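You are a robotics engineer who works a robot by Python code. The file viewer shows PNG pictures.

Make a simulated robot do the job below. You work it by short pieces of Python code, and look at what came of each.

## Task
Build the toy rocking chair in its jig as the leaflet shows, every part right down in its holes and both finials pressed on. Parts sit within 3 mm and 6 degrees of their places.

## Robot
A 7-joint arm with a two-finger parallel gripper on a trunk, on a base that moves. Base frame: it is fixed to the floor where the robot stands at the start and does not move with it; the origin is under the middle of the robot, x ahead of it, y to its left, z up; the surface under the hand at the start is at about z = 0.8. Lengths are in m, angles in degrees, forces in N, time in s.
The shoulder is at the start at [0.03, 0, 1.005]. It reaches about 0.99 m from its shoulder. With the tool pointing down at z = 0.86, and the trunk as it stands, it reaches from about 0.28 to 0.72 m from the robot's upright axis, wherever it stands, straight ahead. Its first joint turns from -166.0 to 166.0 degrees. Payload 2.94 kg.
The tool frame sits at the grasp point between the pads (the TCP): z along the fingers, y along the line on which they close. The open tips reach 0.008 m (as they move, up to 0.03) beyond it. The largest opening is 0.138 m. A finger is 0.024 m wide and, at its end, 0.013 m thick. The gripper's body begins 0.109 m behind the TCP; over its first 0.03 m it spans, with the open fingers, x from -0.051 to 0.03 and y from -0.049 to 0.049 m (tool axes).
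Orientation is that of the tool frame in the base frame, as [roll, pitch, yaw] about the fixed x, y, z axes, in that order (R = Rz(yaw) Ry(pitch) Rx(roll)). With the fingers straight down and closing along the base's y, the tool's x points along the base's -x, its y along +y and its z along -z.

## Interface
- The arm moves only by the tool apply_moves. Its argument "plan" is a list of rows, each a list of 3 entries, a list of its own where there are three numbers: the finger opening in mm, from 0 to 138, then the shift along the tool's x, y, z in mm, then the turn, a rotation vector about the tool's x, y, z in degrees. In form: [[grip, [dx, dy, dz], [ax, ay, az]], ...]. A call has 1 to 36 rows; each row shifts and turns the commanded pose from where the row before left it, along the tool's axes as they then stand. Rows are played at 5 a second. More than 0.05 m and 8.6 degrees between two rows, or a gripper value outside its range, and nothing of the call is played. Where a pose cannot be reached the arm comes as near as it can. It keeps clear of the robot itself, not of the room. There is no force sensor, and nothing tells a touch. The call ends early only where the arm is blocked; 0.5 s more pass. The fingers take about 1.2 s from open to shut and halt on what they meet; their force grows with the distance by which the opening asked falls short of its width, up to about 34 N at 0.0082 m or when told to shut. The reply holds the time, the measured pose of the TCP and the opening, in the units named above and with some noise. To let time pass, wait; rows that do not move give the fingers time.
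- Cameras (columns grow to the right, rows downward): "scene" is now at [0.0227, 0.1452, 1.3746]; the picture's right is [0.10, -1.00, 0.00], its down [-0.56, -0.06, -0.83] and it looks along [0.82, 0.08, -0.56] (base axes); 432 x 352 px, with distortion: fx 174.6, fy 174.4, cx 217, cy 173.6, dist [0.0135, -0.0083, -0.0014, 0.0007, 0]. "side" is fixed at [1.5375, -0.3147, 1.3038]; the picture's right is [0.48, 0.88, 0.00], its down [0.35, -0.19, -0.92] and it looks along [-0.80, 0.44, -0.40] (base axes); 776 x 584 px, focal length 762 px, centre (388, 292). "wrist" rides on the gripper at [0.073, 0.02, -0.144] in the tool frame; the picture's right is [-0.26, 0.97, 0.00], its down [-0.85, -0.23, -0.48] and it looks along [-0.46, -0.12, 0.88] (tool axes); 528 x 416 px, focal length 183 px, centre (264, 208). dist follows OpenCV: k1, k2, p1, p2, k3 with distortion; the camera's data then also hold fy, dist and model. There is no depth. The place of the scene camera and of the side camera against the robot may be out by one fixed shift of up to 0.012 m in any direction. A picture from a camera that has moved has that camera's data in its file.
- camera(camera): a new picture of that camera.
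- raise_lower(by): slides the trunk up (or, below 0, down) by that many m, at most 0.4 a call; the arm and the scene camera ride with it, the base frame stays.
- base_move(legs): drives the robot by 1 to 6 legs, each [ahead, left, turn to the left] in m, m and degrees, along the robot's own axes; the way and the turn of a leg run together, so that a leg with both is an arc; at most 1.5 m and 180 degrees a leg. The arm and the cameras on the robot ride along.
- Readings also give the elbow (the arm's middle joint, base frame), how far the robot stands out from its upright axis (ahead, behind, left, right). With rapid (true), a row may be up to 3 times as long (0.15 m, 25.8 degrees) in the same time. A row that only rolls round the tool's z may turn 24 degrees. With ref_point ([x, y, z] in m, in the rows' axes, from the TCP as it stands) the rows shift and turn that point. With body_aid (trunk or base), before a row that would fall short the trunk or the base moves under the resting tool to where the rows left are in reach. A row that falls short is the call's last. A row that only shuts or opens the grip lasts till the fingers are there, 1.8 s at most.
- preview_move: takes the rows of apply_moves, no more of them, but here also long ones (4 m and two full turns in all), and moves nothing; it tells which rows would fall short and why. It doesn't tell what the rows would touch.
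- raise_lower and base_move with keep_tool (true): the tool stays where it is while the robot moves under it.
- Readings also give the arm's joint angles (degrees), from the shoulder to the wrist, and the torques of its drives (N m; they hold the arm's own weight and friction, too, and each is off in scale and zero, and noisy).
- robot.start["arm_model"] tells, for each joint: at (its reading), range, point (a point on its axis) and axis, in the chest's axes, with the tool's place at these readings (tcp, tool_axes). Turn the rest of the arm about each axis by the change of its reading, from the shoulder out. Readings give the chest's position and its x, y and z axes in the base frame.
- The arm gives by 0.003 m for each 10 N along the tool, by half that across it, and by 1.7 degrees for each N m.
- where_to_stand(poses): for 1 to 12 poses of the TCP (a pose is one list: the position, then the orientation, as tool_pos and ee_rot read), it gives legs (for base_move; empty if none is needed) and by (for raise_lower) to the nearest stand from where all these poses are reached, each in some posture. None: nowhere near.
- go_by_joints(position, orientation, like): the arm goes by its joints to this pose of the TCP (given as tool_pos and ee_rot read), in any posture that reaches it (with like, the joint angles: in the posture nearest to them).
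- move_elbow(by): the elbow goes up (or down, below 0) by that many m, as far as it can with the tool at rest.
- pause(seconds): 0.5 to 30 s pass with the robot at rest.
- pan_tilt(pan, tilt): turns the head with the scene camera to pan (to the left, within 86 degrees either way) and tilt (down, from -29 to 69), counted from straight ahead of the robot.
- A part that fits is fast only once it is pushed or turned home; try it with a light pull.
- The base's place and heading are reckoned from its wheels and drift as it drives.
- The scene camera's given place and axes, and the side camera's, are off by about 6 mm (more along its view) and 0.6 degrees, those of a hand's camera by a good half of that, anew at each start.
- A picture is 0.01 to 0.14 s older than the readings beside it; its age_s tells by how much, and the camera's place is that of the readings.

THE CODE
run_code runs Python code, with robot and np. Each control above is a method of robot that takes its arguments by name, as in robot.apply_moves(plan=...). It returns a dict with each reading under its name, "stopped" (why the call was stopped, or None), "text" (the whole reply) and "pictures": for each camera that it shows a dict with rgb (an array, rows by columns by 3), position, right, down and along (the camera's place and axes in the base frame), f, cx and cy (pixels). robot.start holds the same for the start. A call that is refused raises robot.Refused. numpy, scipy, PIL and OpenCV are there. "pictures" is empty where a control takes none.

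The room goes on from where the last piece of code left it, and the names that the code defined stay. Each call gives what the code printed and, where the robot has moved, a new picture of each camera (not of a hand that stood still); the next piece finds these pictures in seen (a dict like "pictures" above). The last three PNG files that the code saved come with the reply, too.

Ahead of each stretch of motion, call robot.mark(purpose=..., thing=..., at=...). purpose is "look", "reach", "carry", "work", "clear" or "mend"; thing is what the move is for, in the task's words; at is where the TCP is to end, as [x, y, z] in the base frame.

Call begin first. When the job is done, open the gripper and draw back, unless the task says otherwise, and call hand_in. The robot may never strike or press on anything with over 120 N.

Request:
begin()

```text
The code runs in /workdir/runs/start0.
time: 0.0
tool_pos: [0.3909, 0.1829, 1.0511]
ee_rot: [-180.0, 0.0, -179.9]
finger_gap: 0.1379
joint angles: [-18.4, 3.5, 8.7, 98.4, -0.5, 78.1, 27.2]
joint torques: [-0.11, -10.25, 0.78, -7.25, -0.05, -0.06, 0.09]
elbow: [0.0785, 0.0244, 1.3599]
trunk travel left (down, up): [-0.225, 0.229]
robot x, y, heading: [0.0017, 0.0001, 0.1]
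stands out: [0.443, 0.283, 0.283, 0.283]
chest position: [0.0002, 0.0007, 1.0046]
chest axes: [[1.0, 0.0, 0.0], [0.0, 1.0, 0.0], [0.0, 0.0, 1.0]]
head pan, tilt: [5.6, 34.3]
at 0 s; pictures: scene, wrist, side
```

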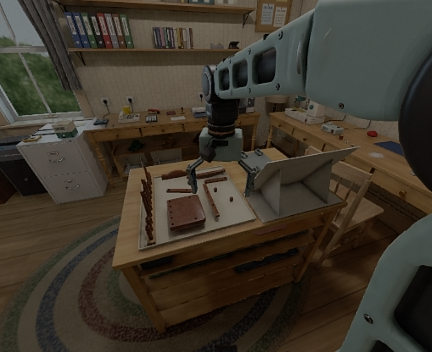

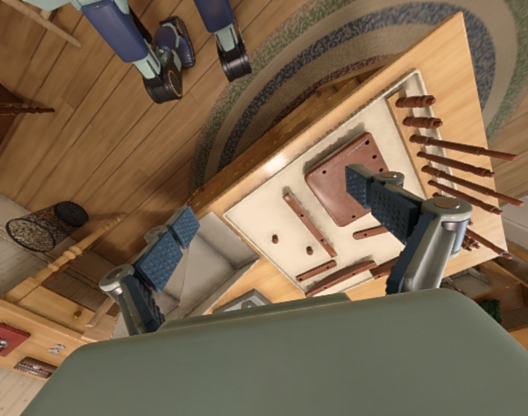

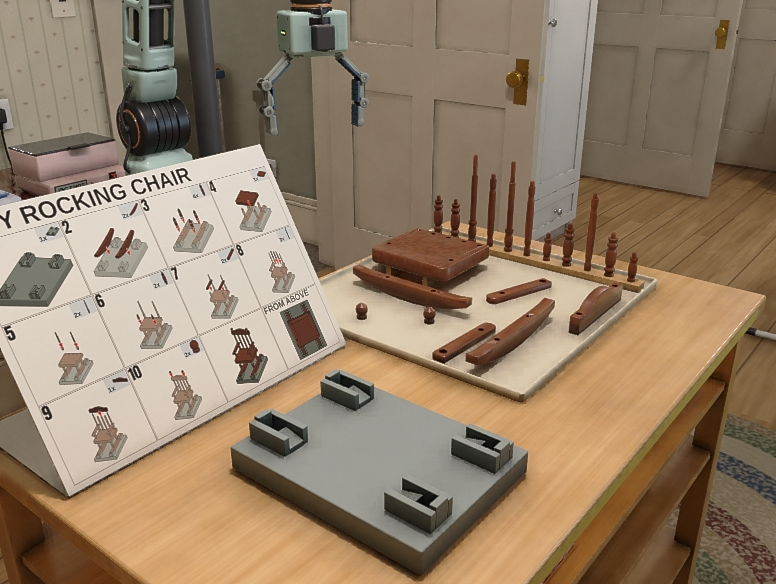

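```python
import numpy as np, cv2, json, os
from PIL import Image
print(os.getcwd())
print(robot.start.keys())
for k,v in robot.start.items():
    if k not in ('pictures','text'): print(k, v)
for n,p in robot.start['pictures'].items():
    print(n, {k:(v if k!='rgb' else v.shape) for k,v in p.items()})
def crop(p, box, s, name, grid=False):
    im = p['rgb'] if isinstance(p,dict) else p
    x0,y0,x1,y1 = box
    c = cv2.resize(im[y0:y1,x0:x1], None, fx=s, fy=s, interpolation=cv2.INTER_CUBIC)
    Image.fromarray(c).save(name)
S0 = robot.start['pictures']
crop(S0['side'], (0,140,360,500), 4, 'leaf.png')
crop(S0['side'], (320,140,680,410), 4, 'tray.png')
crop(S0['side'], (220,350,540,584), 4, 'jig.png')
```

```text
/workdir/runs/start0
dict_keys(['stopped', 'text', 'time', 'tool_pos', 'ee_rot', 'finger_gap', 'joint angles', 'joint torques', 'elbow', 'trunk travel left (down, up)', 'robot x, y, heading', 'stands out', 'chest position', 'chest axes', 'head pan, tilt', 'pictures', 'arm_model'])
stopped None
time 0.0
tool_pos [0.3909, 0.1829, 1.0511]
ee_rot [-180.0, 0.0, -179.9]
finger_gap 0.1379
joint angles [-18.4, 3.5, 8.7, 98.4, -0.5, 78.1, 27.2]
joint torques [-0.11, -10.25, 0.78, -7.25, -0.05, -0.06, 0.09]
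elbow [0.0785, 0.0244, 1.3599]
trunk travel left (down, up) [-0.225, 0.229]
robot x, y, heading [0.0017, 0.0001, 0.1]
stands out [0.443, 0.283, 0.283, 0.283]
chest position [0.0002, 0.0007, 1.0046]
chest axes [[1.0, 0.0, 0.0], [0.0, 1.0, 0.0], [0.0, 0.0, 1.0]]
head pan, tilt [5.6, 34.3]
arm_model {'at': [-18.41, 3.51, 8.72, 98.44, -0.53, 78.1, 27.22], 'range': [[-164.0, 164.0], [-84.0, 118.0], [-147.0, 147.0], [2.0, 147.0], [-164.0, 164.0], [-115.0, 115.0], [-172.0, 172.0]], 'point': [[0.03, 0.0, -0.14], [0.03, 0.0, 0.0], [0.0363, 0.0021, 0.1078], [0.0813, 0.0225, 0.3573], [0.1852, 0.0756, 0.3676], [0.3922, 0.1822, 0.3185], [0.3922, 0.1822, 0.2485]], 'axis': [[0.0, 0.0, -1.0], [-0.3157, 0.9488, 0.0], [0.0581, 0.0193, 0.9981], [-0.4557, 0.8901, 0.0093], [0.8701, 0.4476, -0.2064], [-0.4574, 0.8892, 0.0003], [-0.0002, 0.0002, -1.0]], 'slides': [False, False, False, False, False, False, False], 'tcp': [0.3922, 0.1822, 0.0465], 'tool_axes': [[-1.0, -0.0001, 0.0002], [-0.0001, 1.0, 0.0002], [-0.0002, 0.0002, -1.0]]}
scene {'position': array([0.0227, 0.1452, 1.3746]), 'right': array([ 0.0983, -0.9952,  0.    ]), 'down': array([-0.5606, -0.0554, -0.8262]), 'along': array([ 0.8222,  0.0812, -0.5634]), 'f': 174.6, 'cx': 217.0, 'cy': 173.6, 'fy': 174.4, 'dist': array([ 0.0135, -0.0083, -0.0014,  0.0007,  0.    ]), 'model': 'radial', 'age_s': 0.141, 'rgb': (352, 432, 3)}
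wrist {'position': array([0.3192, 0.2024, 1.1972]), 'right': array([0.2624, 0.965 , 0.0013]), 'down': array([ 0.8492, -0.2316,  0.4746]), 'along': array([ 0.4582, -0.1234, -0.8802]), 'f': 182.6, 'cx': 264.0, 'cy': 208.0, 'age_s': 0.119, 'rgb': (416, 528, 3)}
side {'position': array([ 1.5375, -0.3147,  1.3038]), 'right': array([0.4779, 0.8784, 0.    ]), 'down': array([ 0.3521, -0.1916, -0.9161]), 'along': array([-0.8047,  0.4378, -0.4009]), 'f': 761.9, 'cx': 388.0, 'cy': 292.0, 'age_s': 0.108, 'rgb': (584, 776, 3)}
at 0 s; pictures: leaf.png, tray.png, jig.png
```

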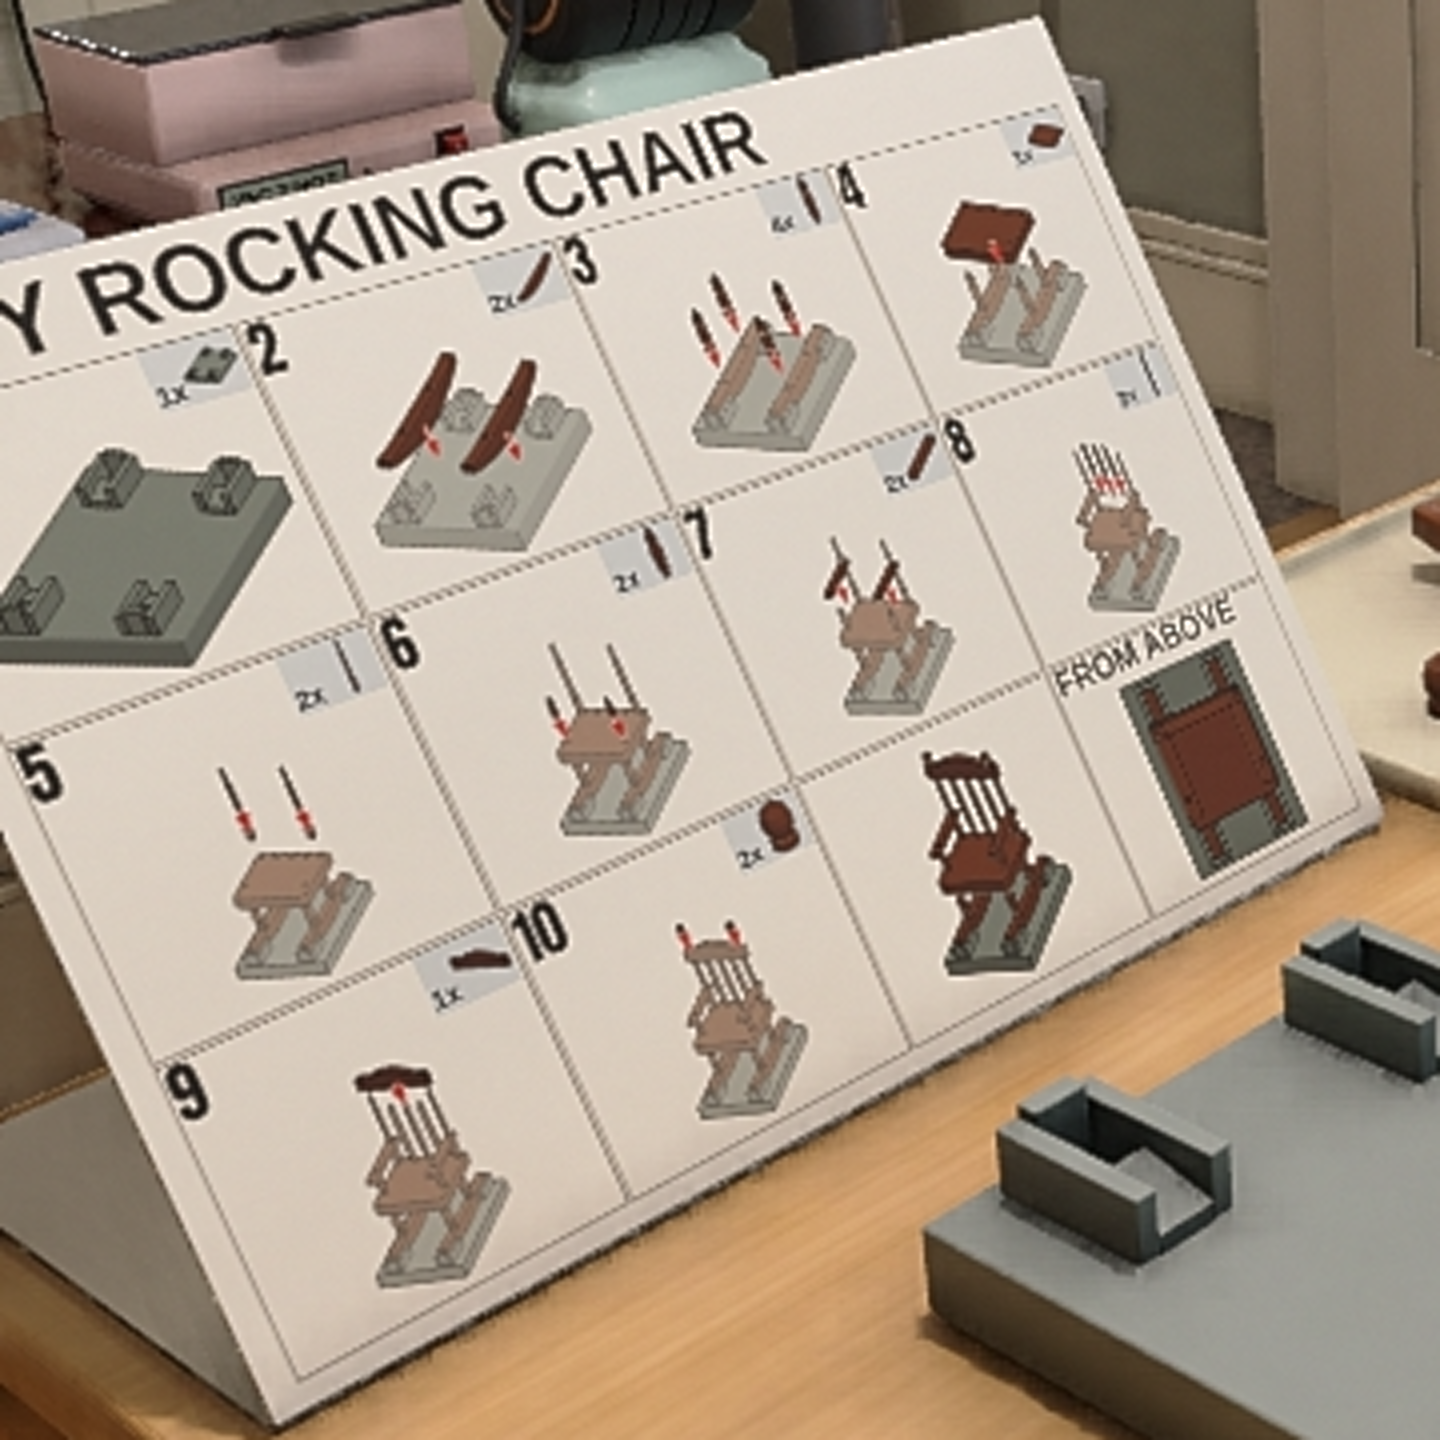

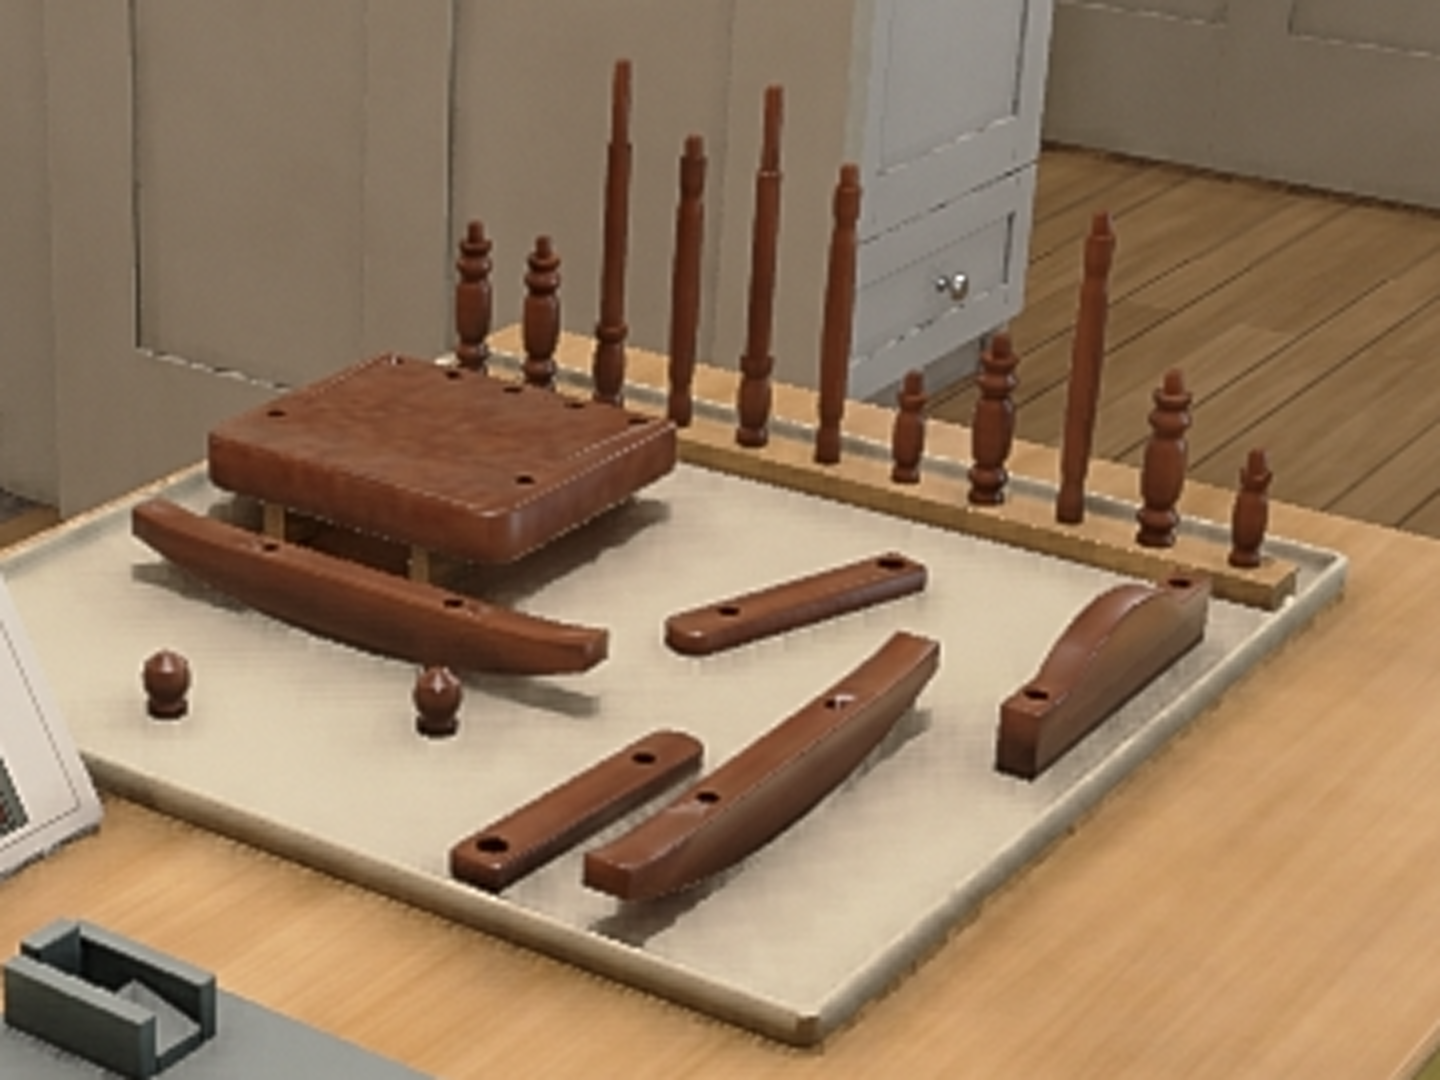

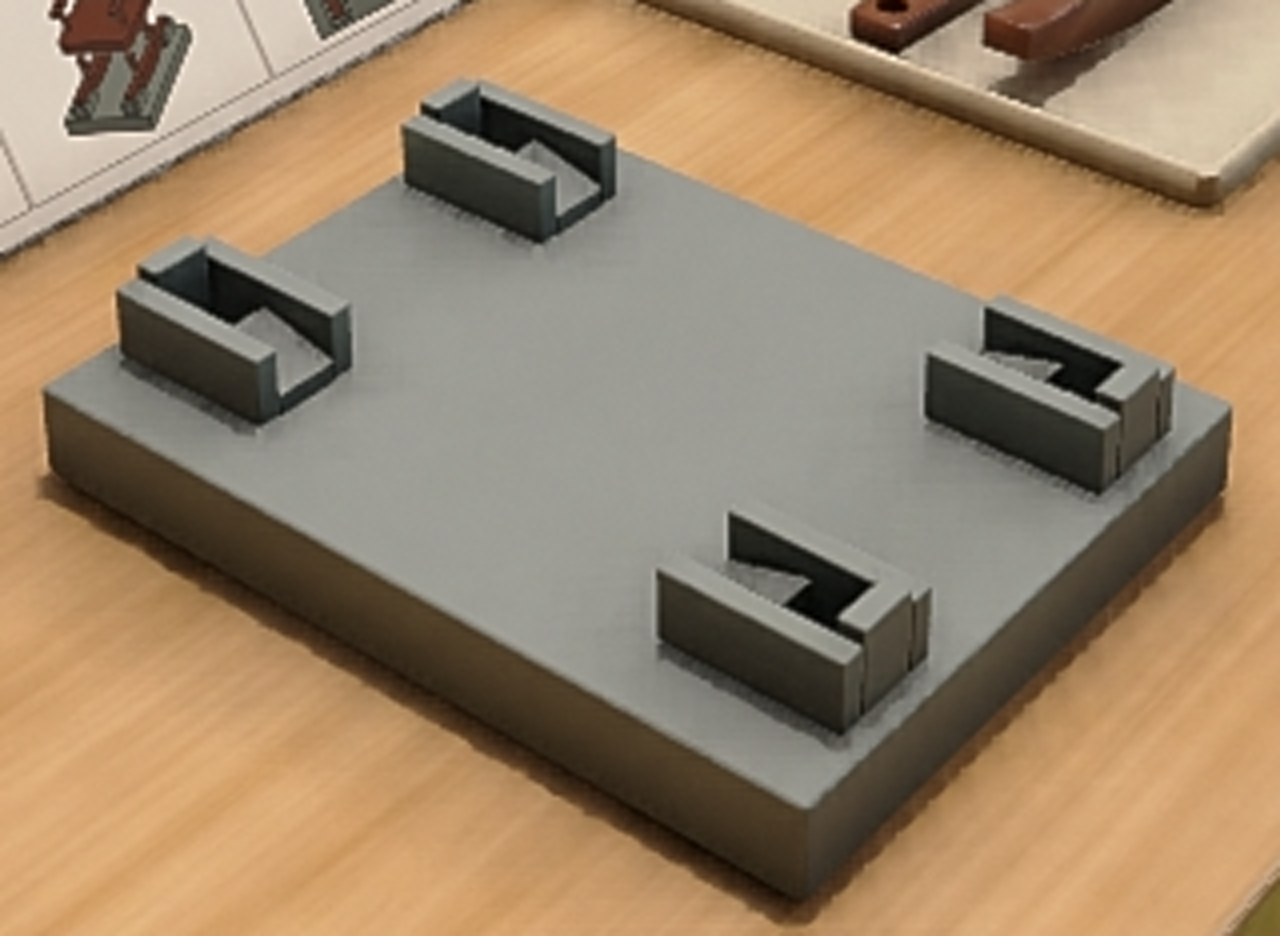

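```python
from scipy.spatial.transform import Rotation as Rot
from scipy.optimize import least_squares
def avgcam(name, n=8):
    ps=[robot.camera(camera=name)['pictures'][name] for i in range(n)]
    p=dict(ps[-1]); p['rgbf']=np.mean([q['rgb'].astype(np.float32) for q in ps],0); p['rgb']=np.clip(p['rgbf']+.5,0,255).astype(np.uint8)
    for k in ('position','right','down','along'): p[k]=np.mean([q[k] for q in ps],0)
    p['all']=ps
    return p
def camR(p):
    R=np.array([p['right'],p['down'],p['along']]).T
    u,_,vt=np.linalg.svd(R); return u@vt
def proj(p,X):
    X=np.asarray(X,float); c=(X-p['position'])@camR(p)
    x=c[...,0]/c[...,2]; y=c[...,1]/c[...,2]
    if 'dist' in p:
        k1,k2,p1,p2,k3=p['dist']; r2=x*x+y*y; f=1+k1*r2+k2*r2**2+k3*r2**3
        x,y=x*f+2*p1*x*y+p2*(r2+2*x*x), y*f+p1*(r2+2*y*y)+2*p2*x*y
    return np.stack([p['cx']+p['f']*x,p['cy']+p.get('fy',p['f'])*y],-1)
def ray(p,uv):
    uv=np.asarray(uv,float)
    x=(uv[...,0]-p['cx'])/p['f']; y=(uv[...,1]-p['cy'])/p.get('fy',p['f'])
    if 'dist' in p:
        x0,y0=x,y
        for i in range(10):
            k1,k2,p1,p2,k3=p['dist']; r2=x*x+y*y; f=1+k1*r2+k2*r2**2+k3*r2**3
            x,y=(x0-(2*p1*x*y+p2*(r2+2*x*x)))/f,(y0-(p1*(r2+2*y*y)+2*p2*x*y))/f
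    d=np.stack([x,y,np.ones_like(x)],-1)@camR(p).T
    return d/np.linalg.norm(d,axis=-1,keepdims=True)
def onz(p,uv,z):
    d=ray(p,uv); t=(z-p['position'][2])/d[...,2]
    return p['position']+d*t[...,None] if np.ndim(t) else p['position']+d*t
def tri(obs):
    A=np.zeros((3,3)); b=np.zeros(3)
    for p,uv in obs:
        d=ray(p,uv); M=np.eye(3)-np.outer(d,d); A+=M; b+=M@p['position']
    X=np.linalg.solve(A,b)
    return X,[np.round(proj(p,X)-uv,2) for p,uv in obs]
side0=avgcam('side',12); scene0=avgcam('scene',12); wr0=avgcam('wrist',12)
for q in side0['all'][:3]+wr0['all'][:5]+scene0['all'][:3]: print(q['position'],q['right'],q['along'],q['f'])
print(np.std([q['rgb'].astype(float) for q in side0['all']],0).mean(), np.std([q['rgb'].astype(float) for q in wr0['all']],0).mean())
def zoom(p, box, s, name, step=10, gamma=1.0, marks=None, grid=True):
    im = (p['rgbf'] if 'rgbf' in p else p['rgb']).astype(np.float32)
    x0,y0,x1,y1=[int(v) for v in box]
    H,W=im.shape[:2]
    M=np.array([[s,0,-x0*s],[0,s,-y0*s]],float)   # pixel index coordinate u -> (u-x0)*s
    c=cv2.warpAffine(im,M,(int((x1-x0)*s),int((y1-y0)*s)),flags=cv2.INTER_CUBIC)
    c=(np.clip(c/255,0,1)**gamma*255).astype(np.uint8).copy()
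    if grid:
        for u in range((x0//step+1)*step,x1,step):
            X=int((u-x0)*s); cv2.line(c,(X,0),(X,8),(0,255,255),1); cv2.putText(c,str(u),(X-12,20),0,0.4,(0,255,255),1)
        for v in range((y0//step+1)*step,y1,step):
            Y=int((v-y0)*s); cv2.line(c,(0,Y),(8,Y),(0,255,255),1); cv2.putText(c,str(v),(10,Y+4),0,0.4,(0,255,255),1)
    if marks is not None:
        for m in np.reshape(marks,(-1,2)):
            cv2.circle(c,(int(round((m[0]-x0)*s*16)),int(round((m[1]-y0)*s*16))),24,(0,255,0),-1,cv2.LINE_AA,4)
    if name: Image.fromarray(c).save(name)
    return c
zoom(scene0,(100,130,370,280),5,'a.png',gamma=0.6)
zoom(wr0,(200,50,528,330),4,'b.png')
def ortho(p,z,xr,yr,res=0.001):
    xs=np.arange(xr[1],xr[0],-res); ys=np.arange(yr[1],yr[0],-res)
    X,Y=np.meshgrid(xs,ys,indexing='ij'); uv=proj(p,np.stack([X,Y,np.full_like(X,z)],-1)).astype(np.float32)
    return cv2.remap(p['rgb'],uv[...,0],uv[...,1],cv2.INTER_CUBIC)
o=ortho(side0,0.8,(0.2,1.3),(-0.5,0.7))
for x in np.arange(0.3,1.3,.1):
    r=int((1.3-x)*1000); cv2.line(o,(0,r),(1200,r),(0,255,255),1); cv2.putText(o,'%.1f'%x,(0,r),0,.5,(0,255,255))
for y in np.arange(-.4,.7,.1):
    r=int((.7-y)*1000); cv2.line(o,(r,0),(r,1100),(0,255,255),1); cv2.putText(o,'%.1f'%y,(r,14),0,.5,(0,255,255))
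Image.fromarray(o).save('c.png')
```

```text
[ 1.5375 -0.3147  1.3038] [0.4779 0.8784 0.    ] [-0.8047  0.4378 -0.4009] 761.9
[ 1.5375 -0.3147  1.3038] [0.4779 0.8784 0.    ] [-0.8047  0.4378 -0.4009] 761.9
[ 1.5375 -0.3147  1.3038] [0.4779 0.8784 0.    ] [-0.8047  0.4378 -0.4009] 761.9
[0.3192 0.2024 1.1972] [0.2624 0.965  0.0013] [ 0.4582 -0.1234 -0.8802] 182.6
[0.3192 0.2024 1.1972] [0.2624 0.965  0.0013] [ 0.4582 -0.1234 -0.8802] 182.6
[0.3192 0.2024 1.1972] [0.2624 0.965  0.0013] [ 0.4582 -0.1234 -0.8802] 182.6
[0.3192 0.2024 1.1972] [0.2624 0.965  0.0013] [ 0.4582 -0.1234 -0.8802] 182.6
[0.3192 0.2024 1.1972] [0.2624 0.965  0.0013] [ 0.4582 -0.1234 -0.8802] 182.6
[0.0227 0.1452 1.3746] [ 0.0983 -0.9952  0.    ] [ 0.8222  0.0812 -0.5634] 174.6
[0.0227 0.1452 1.3746] [ 0.0983 -0.9952  0.    ] [ 0.8222  0.0812 -0.5634] 174.6
[0.0227 0.1452 1.3746] [ 0.0983 -0.9952  0.    ] [ 0.8222  0.0812 -0.5634] 174.6
0.7433018216362488 5.15852148547108
at 0 s; pictures: a.png, b.png, c.png
```

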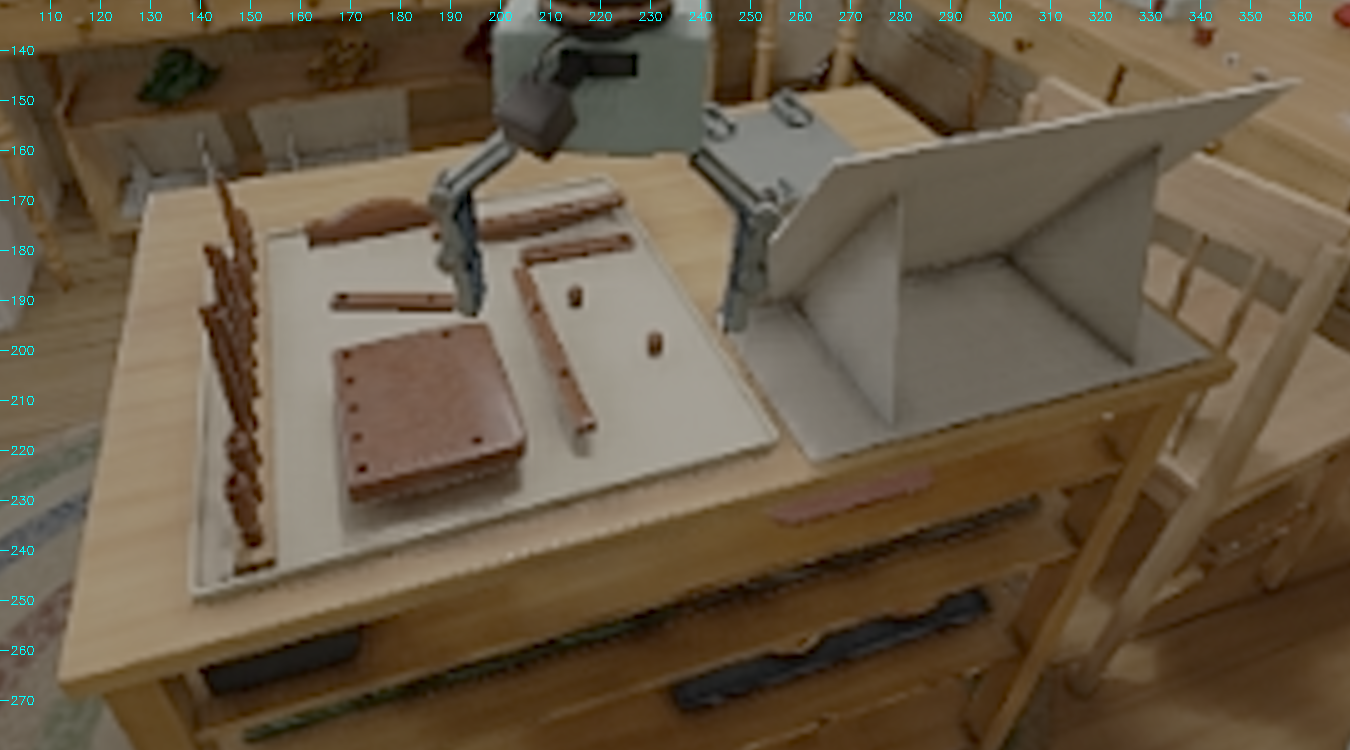

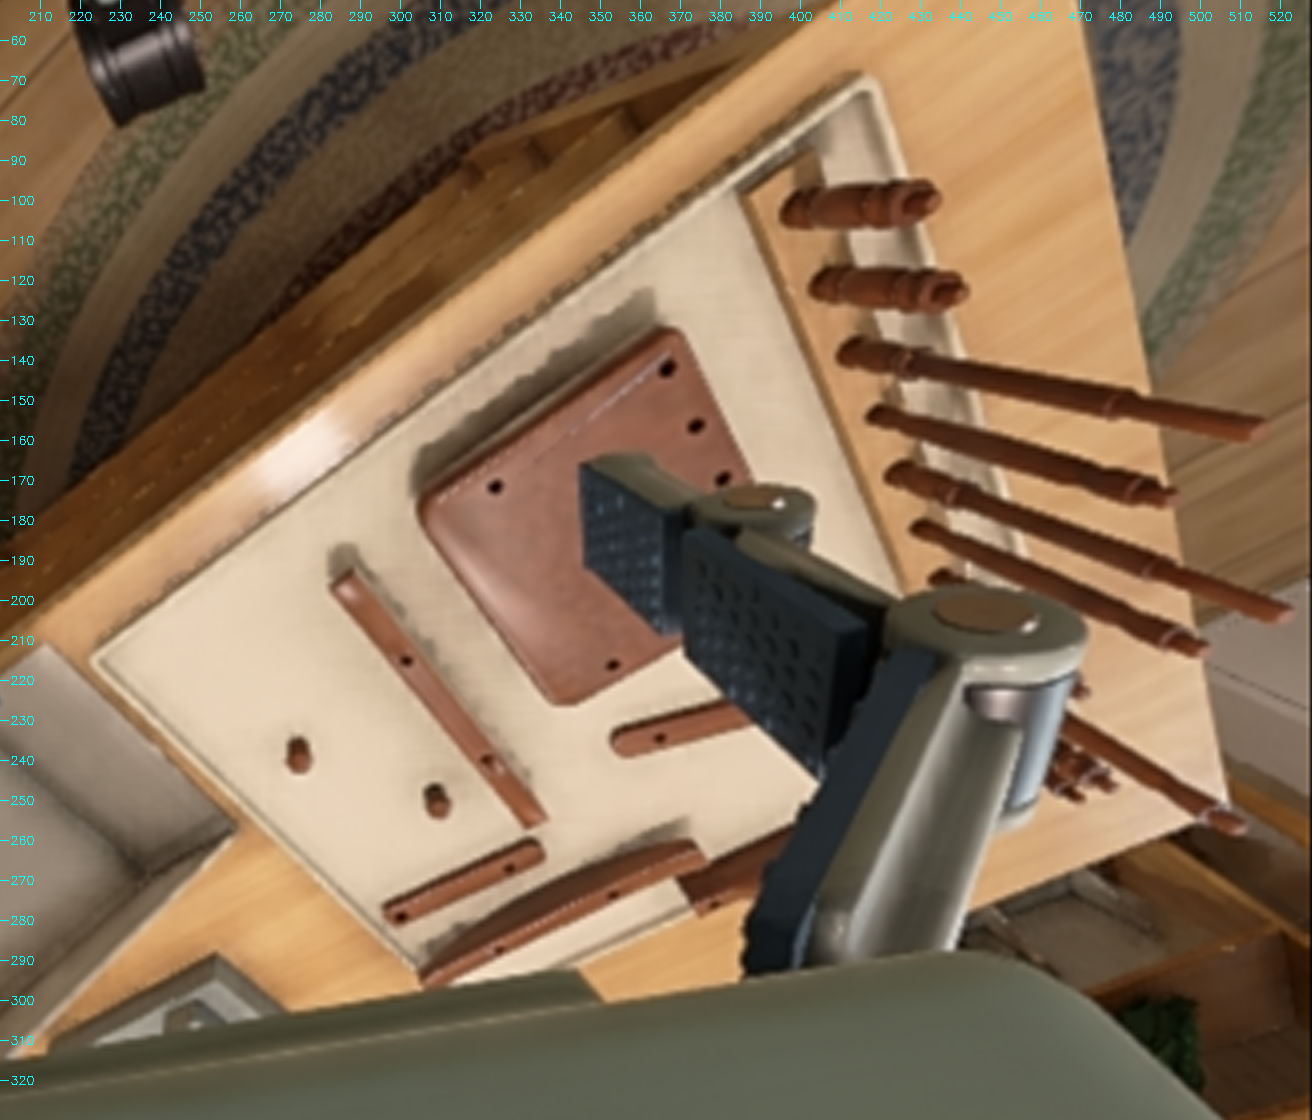

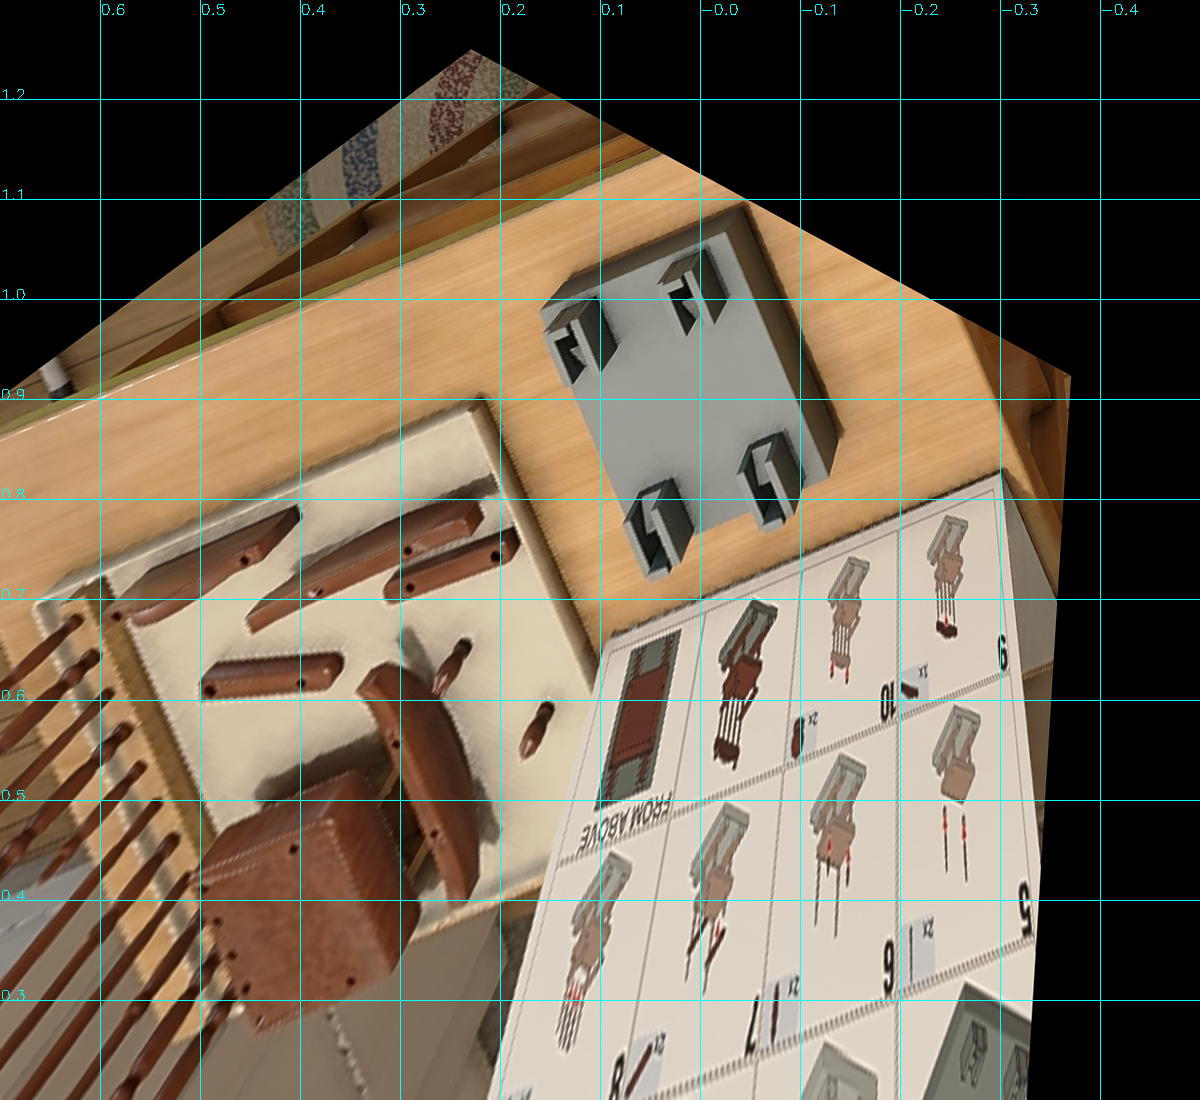

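```python
side0=avgcam('side',24)
# leaflet homography from its grid corners (in 4x crop coords -> px)
def c2p(x,y,x0=0,y0=140,s=4): return ((x+.5)/s-.5+x0,(y+.5)/s-.5+y0)
src=np.float32([c2p(1057,105),c2p(1361,808),c2p(298,1380),c2p(238,322)])
dst=np.float32([(4,0),(4,3),(0,3),(1,0)])
H=cv2.getPerspectiveTransform(dst,src)
def panel(x0,y0,x1,y1,s=600,asp=0.95):
    xs=np.arange(x0,x1,1/s); ys=np.arange(y0,y1,1/s/asp)
    X,Y=np.meshgrid(xs,ys); P=np.stack([X,Y,np.ones_like(X)],-1)@H.T; uv=(P[...,:2]/P[...,2:]).astype(np.float32)
    return np.clip(cv2.remap(side0['rgbf'],uv[...,0],uv[...,1],cv2.INTER_LANCZOS4),0,255).astype(np.uint8)
Image.fromarray(panel(0,0,4,3,400)).save('a.png')
Image.fromarray(panel(2,2,4,3,750)).save('b.png')
Image.fromarray(panel(1,0,3,1,750)).save('c.png')
```

```text
at 0 s; pictures: a.png, b.png, c.png
```

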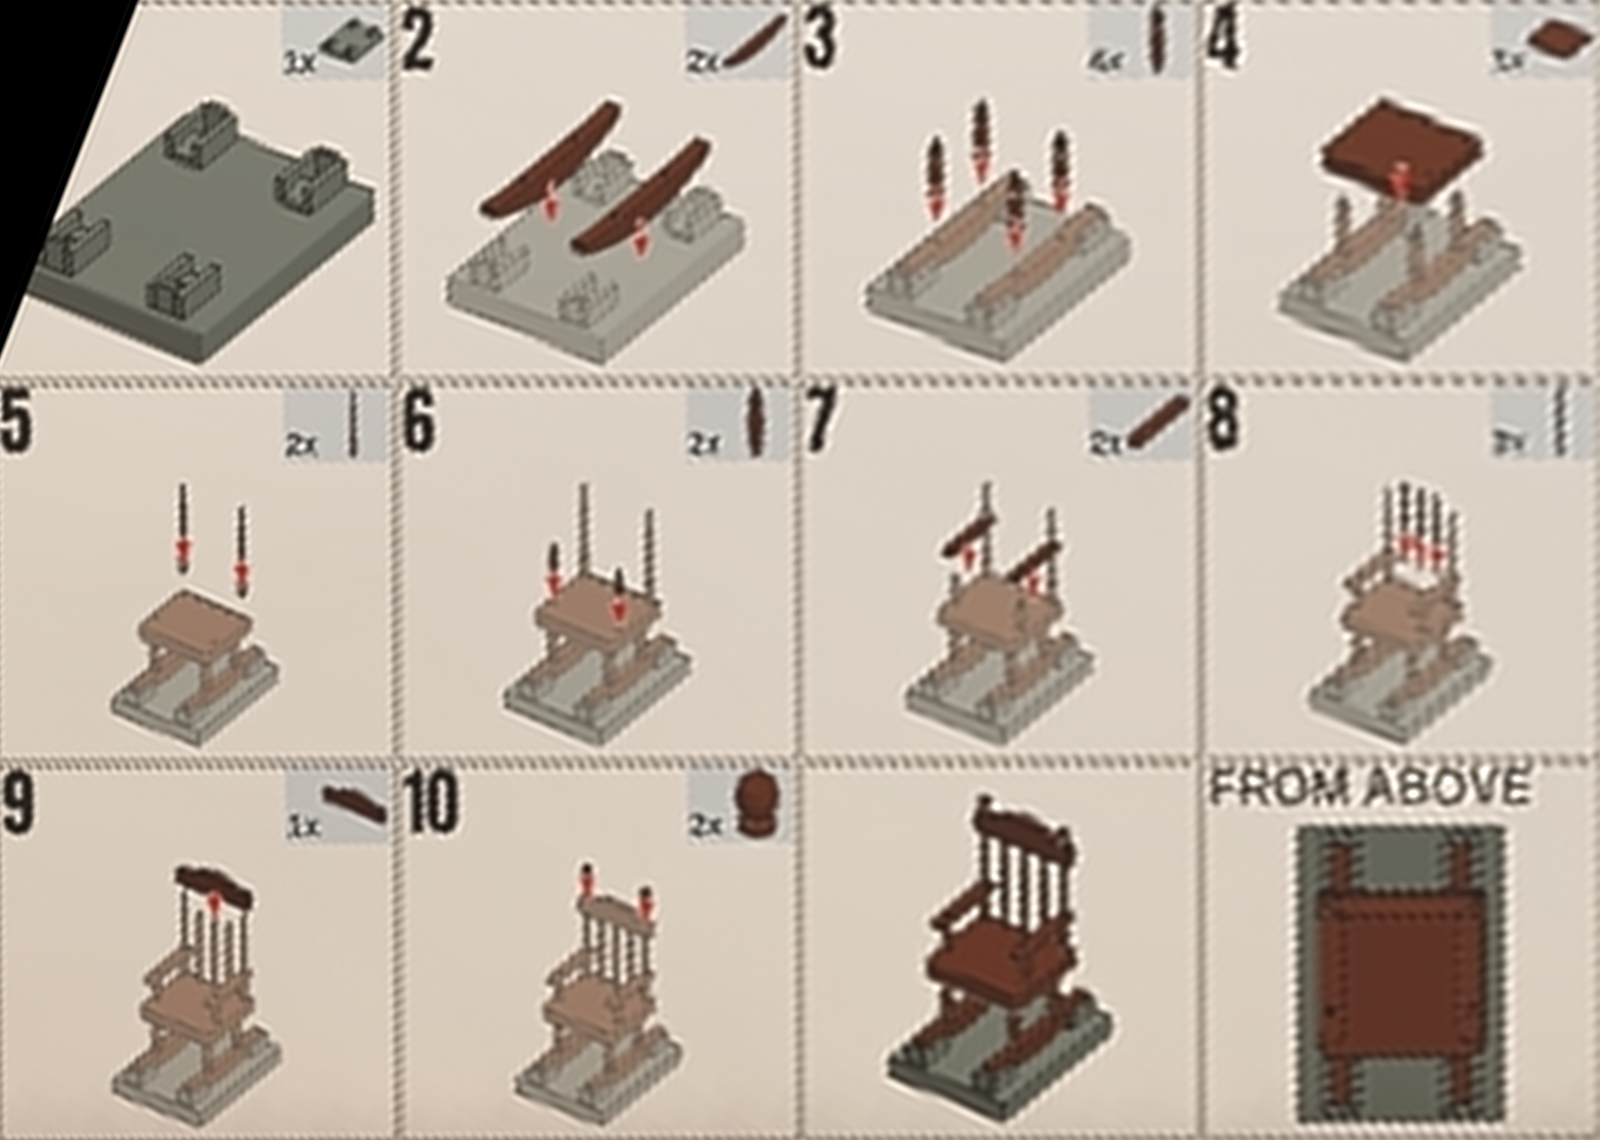

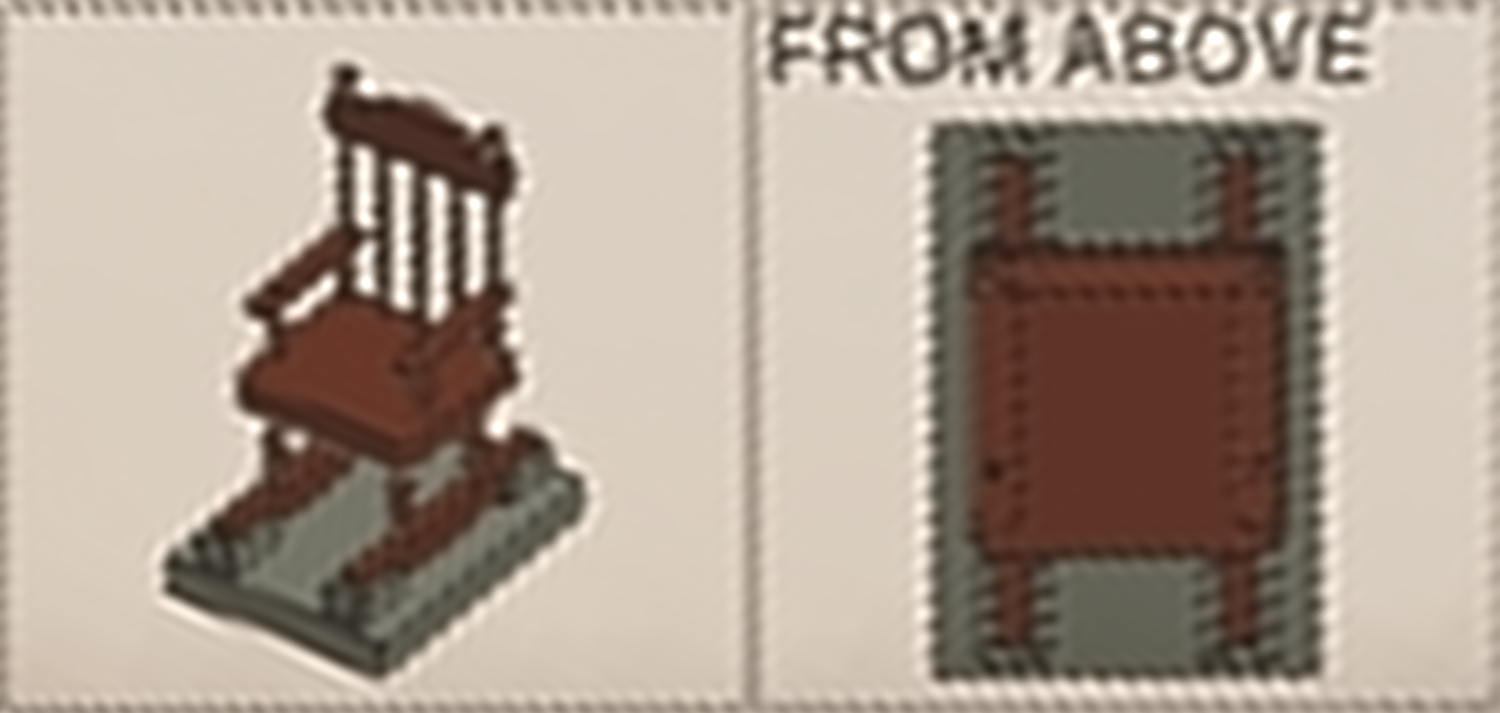

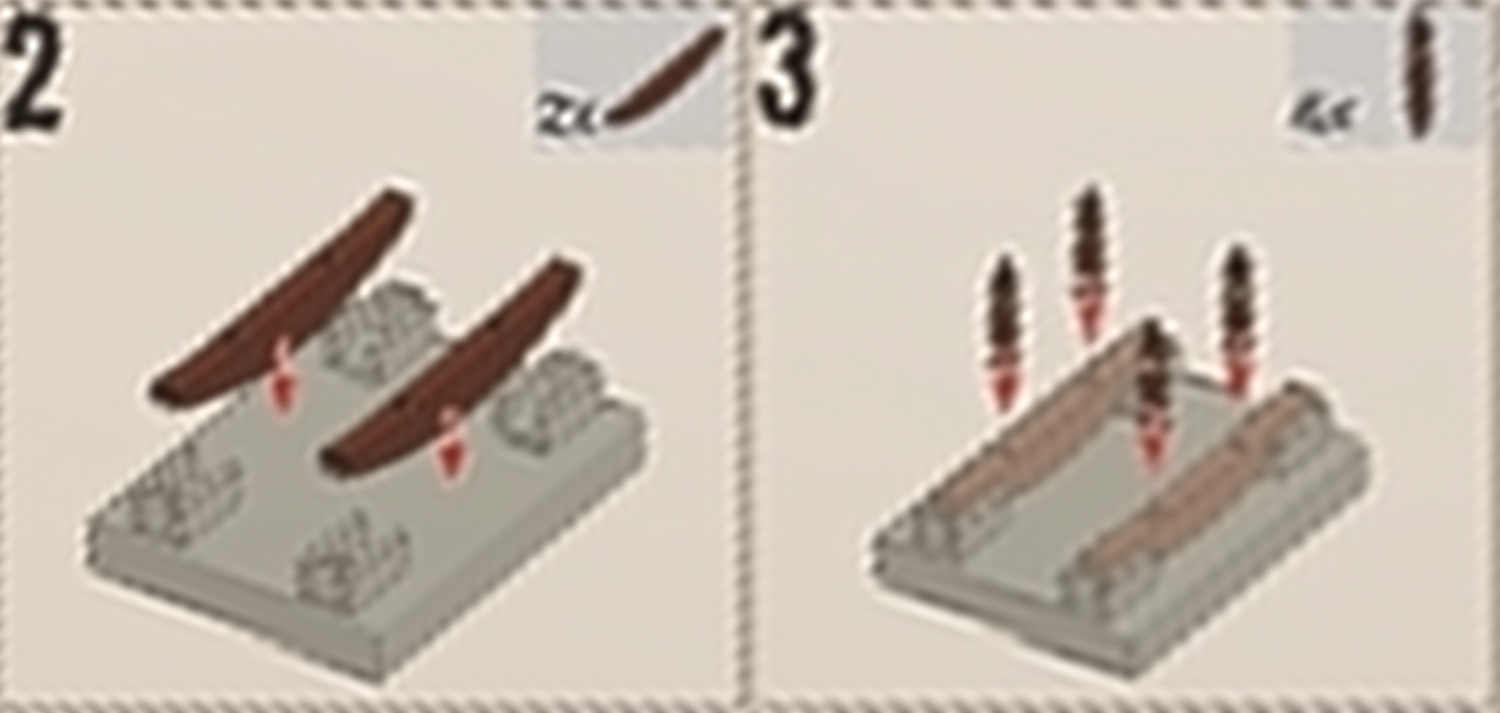

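```python
zoom(side0,(220,360,400,480),8,'a.png',gamma=0.8)
zoom(side0,(370,415,540,584),8,'b.png',gamma=0.8)
zoom(side0,(420,145,660,300),6,'c.png',gamma=0.8)
```

```text
at 0 s; pictures: a.png, b.png, c.png
```

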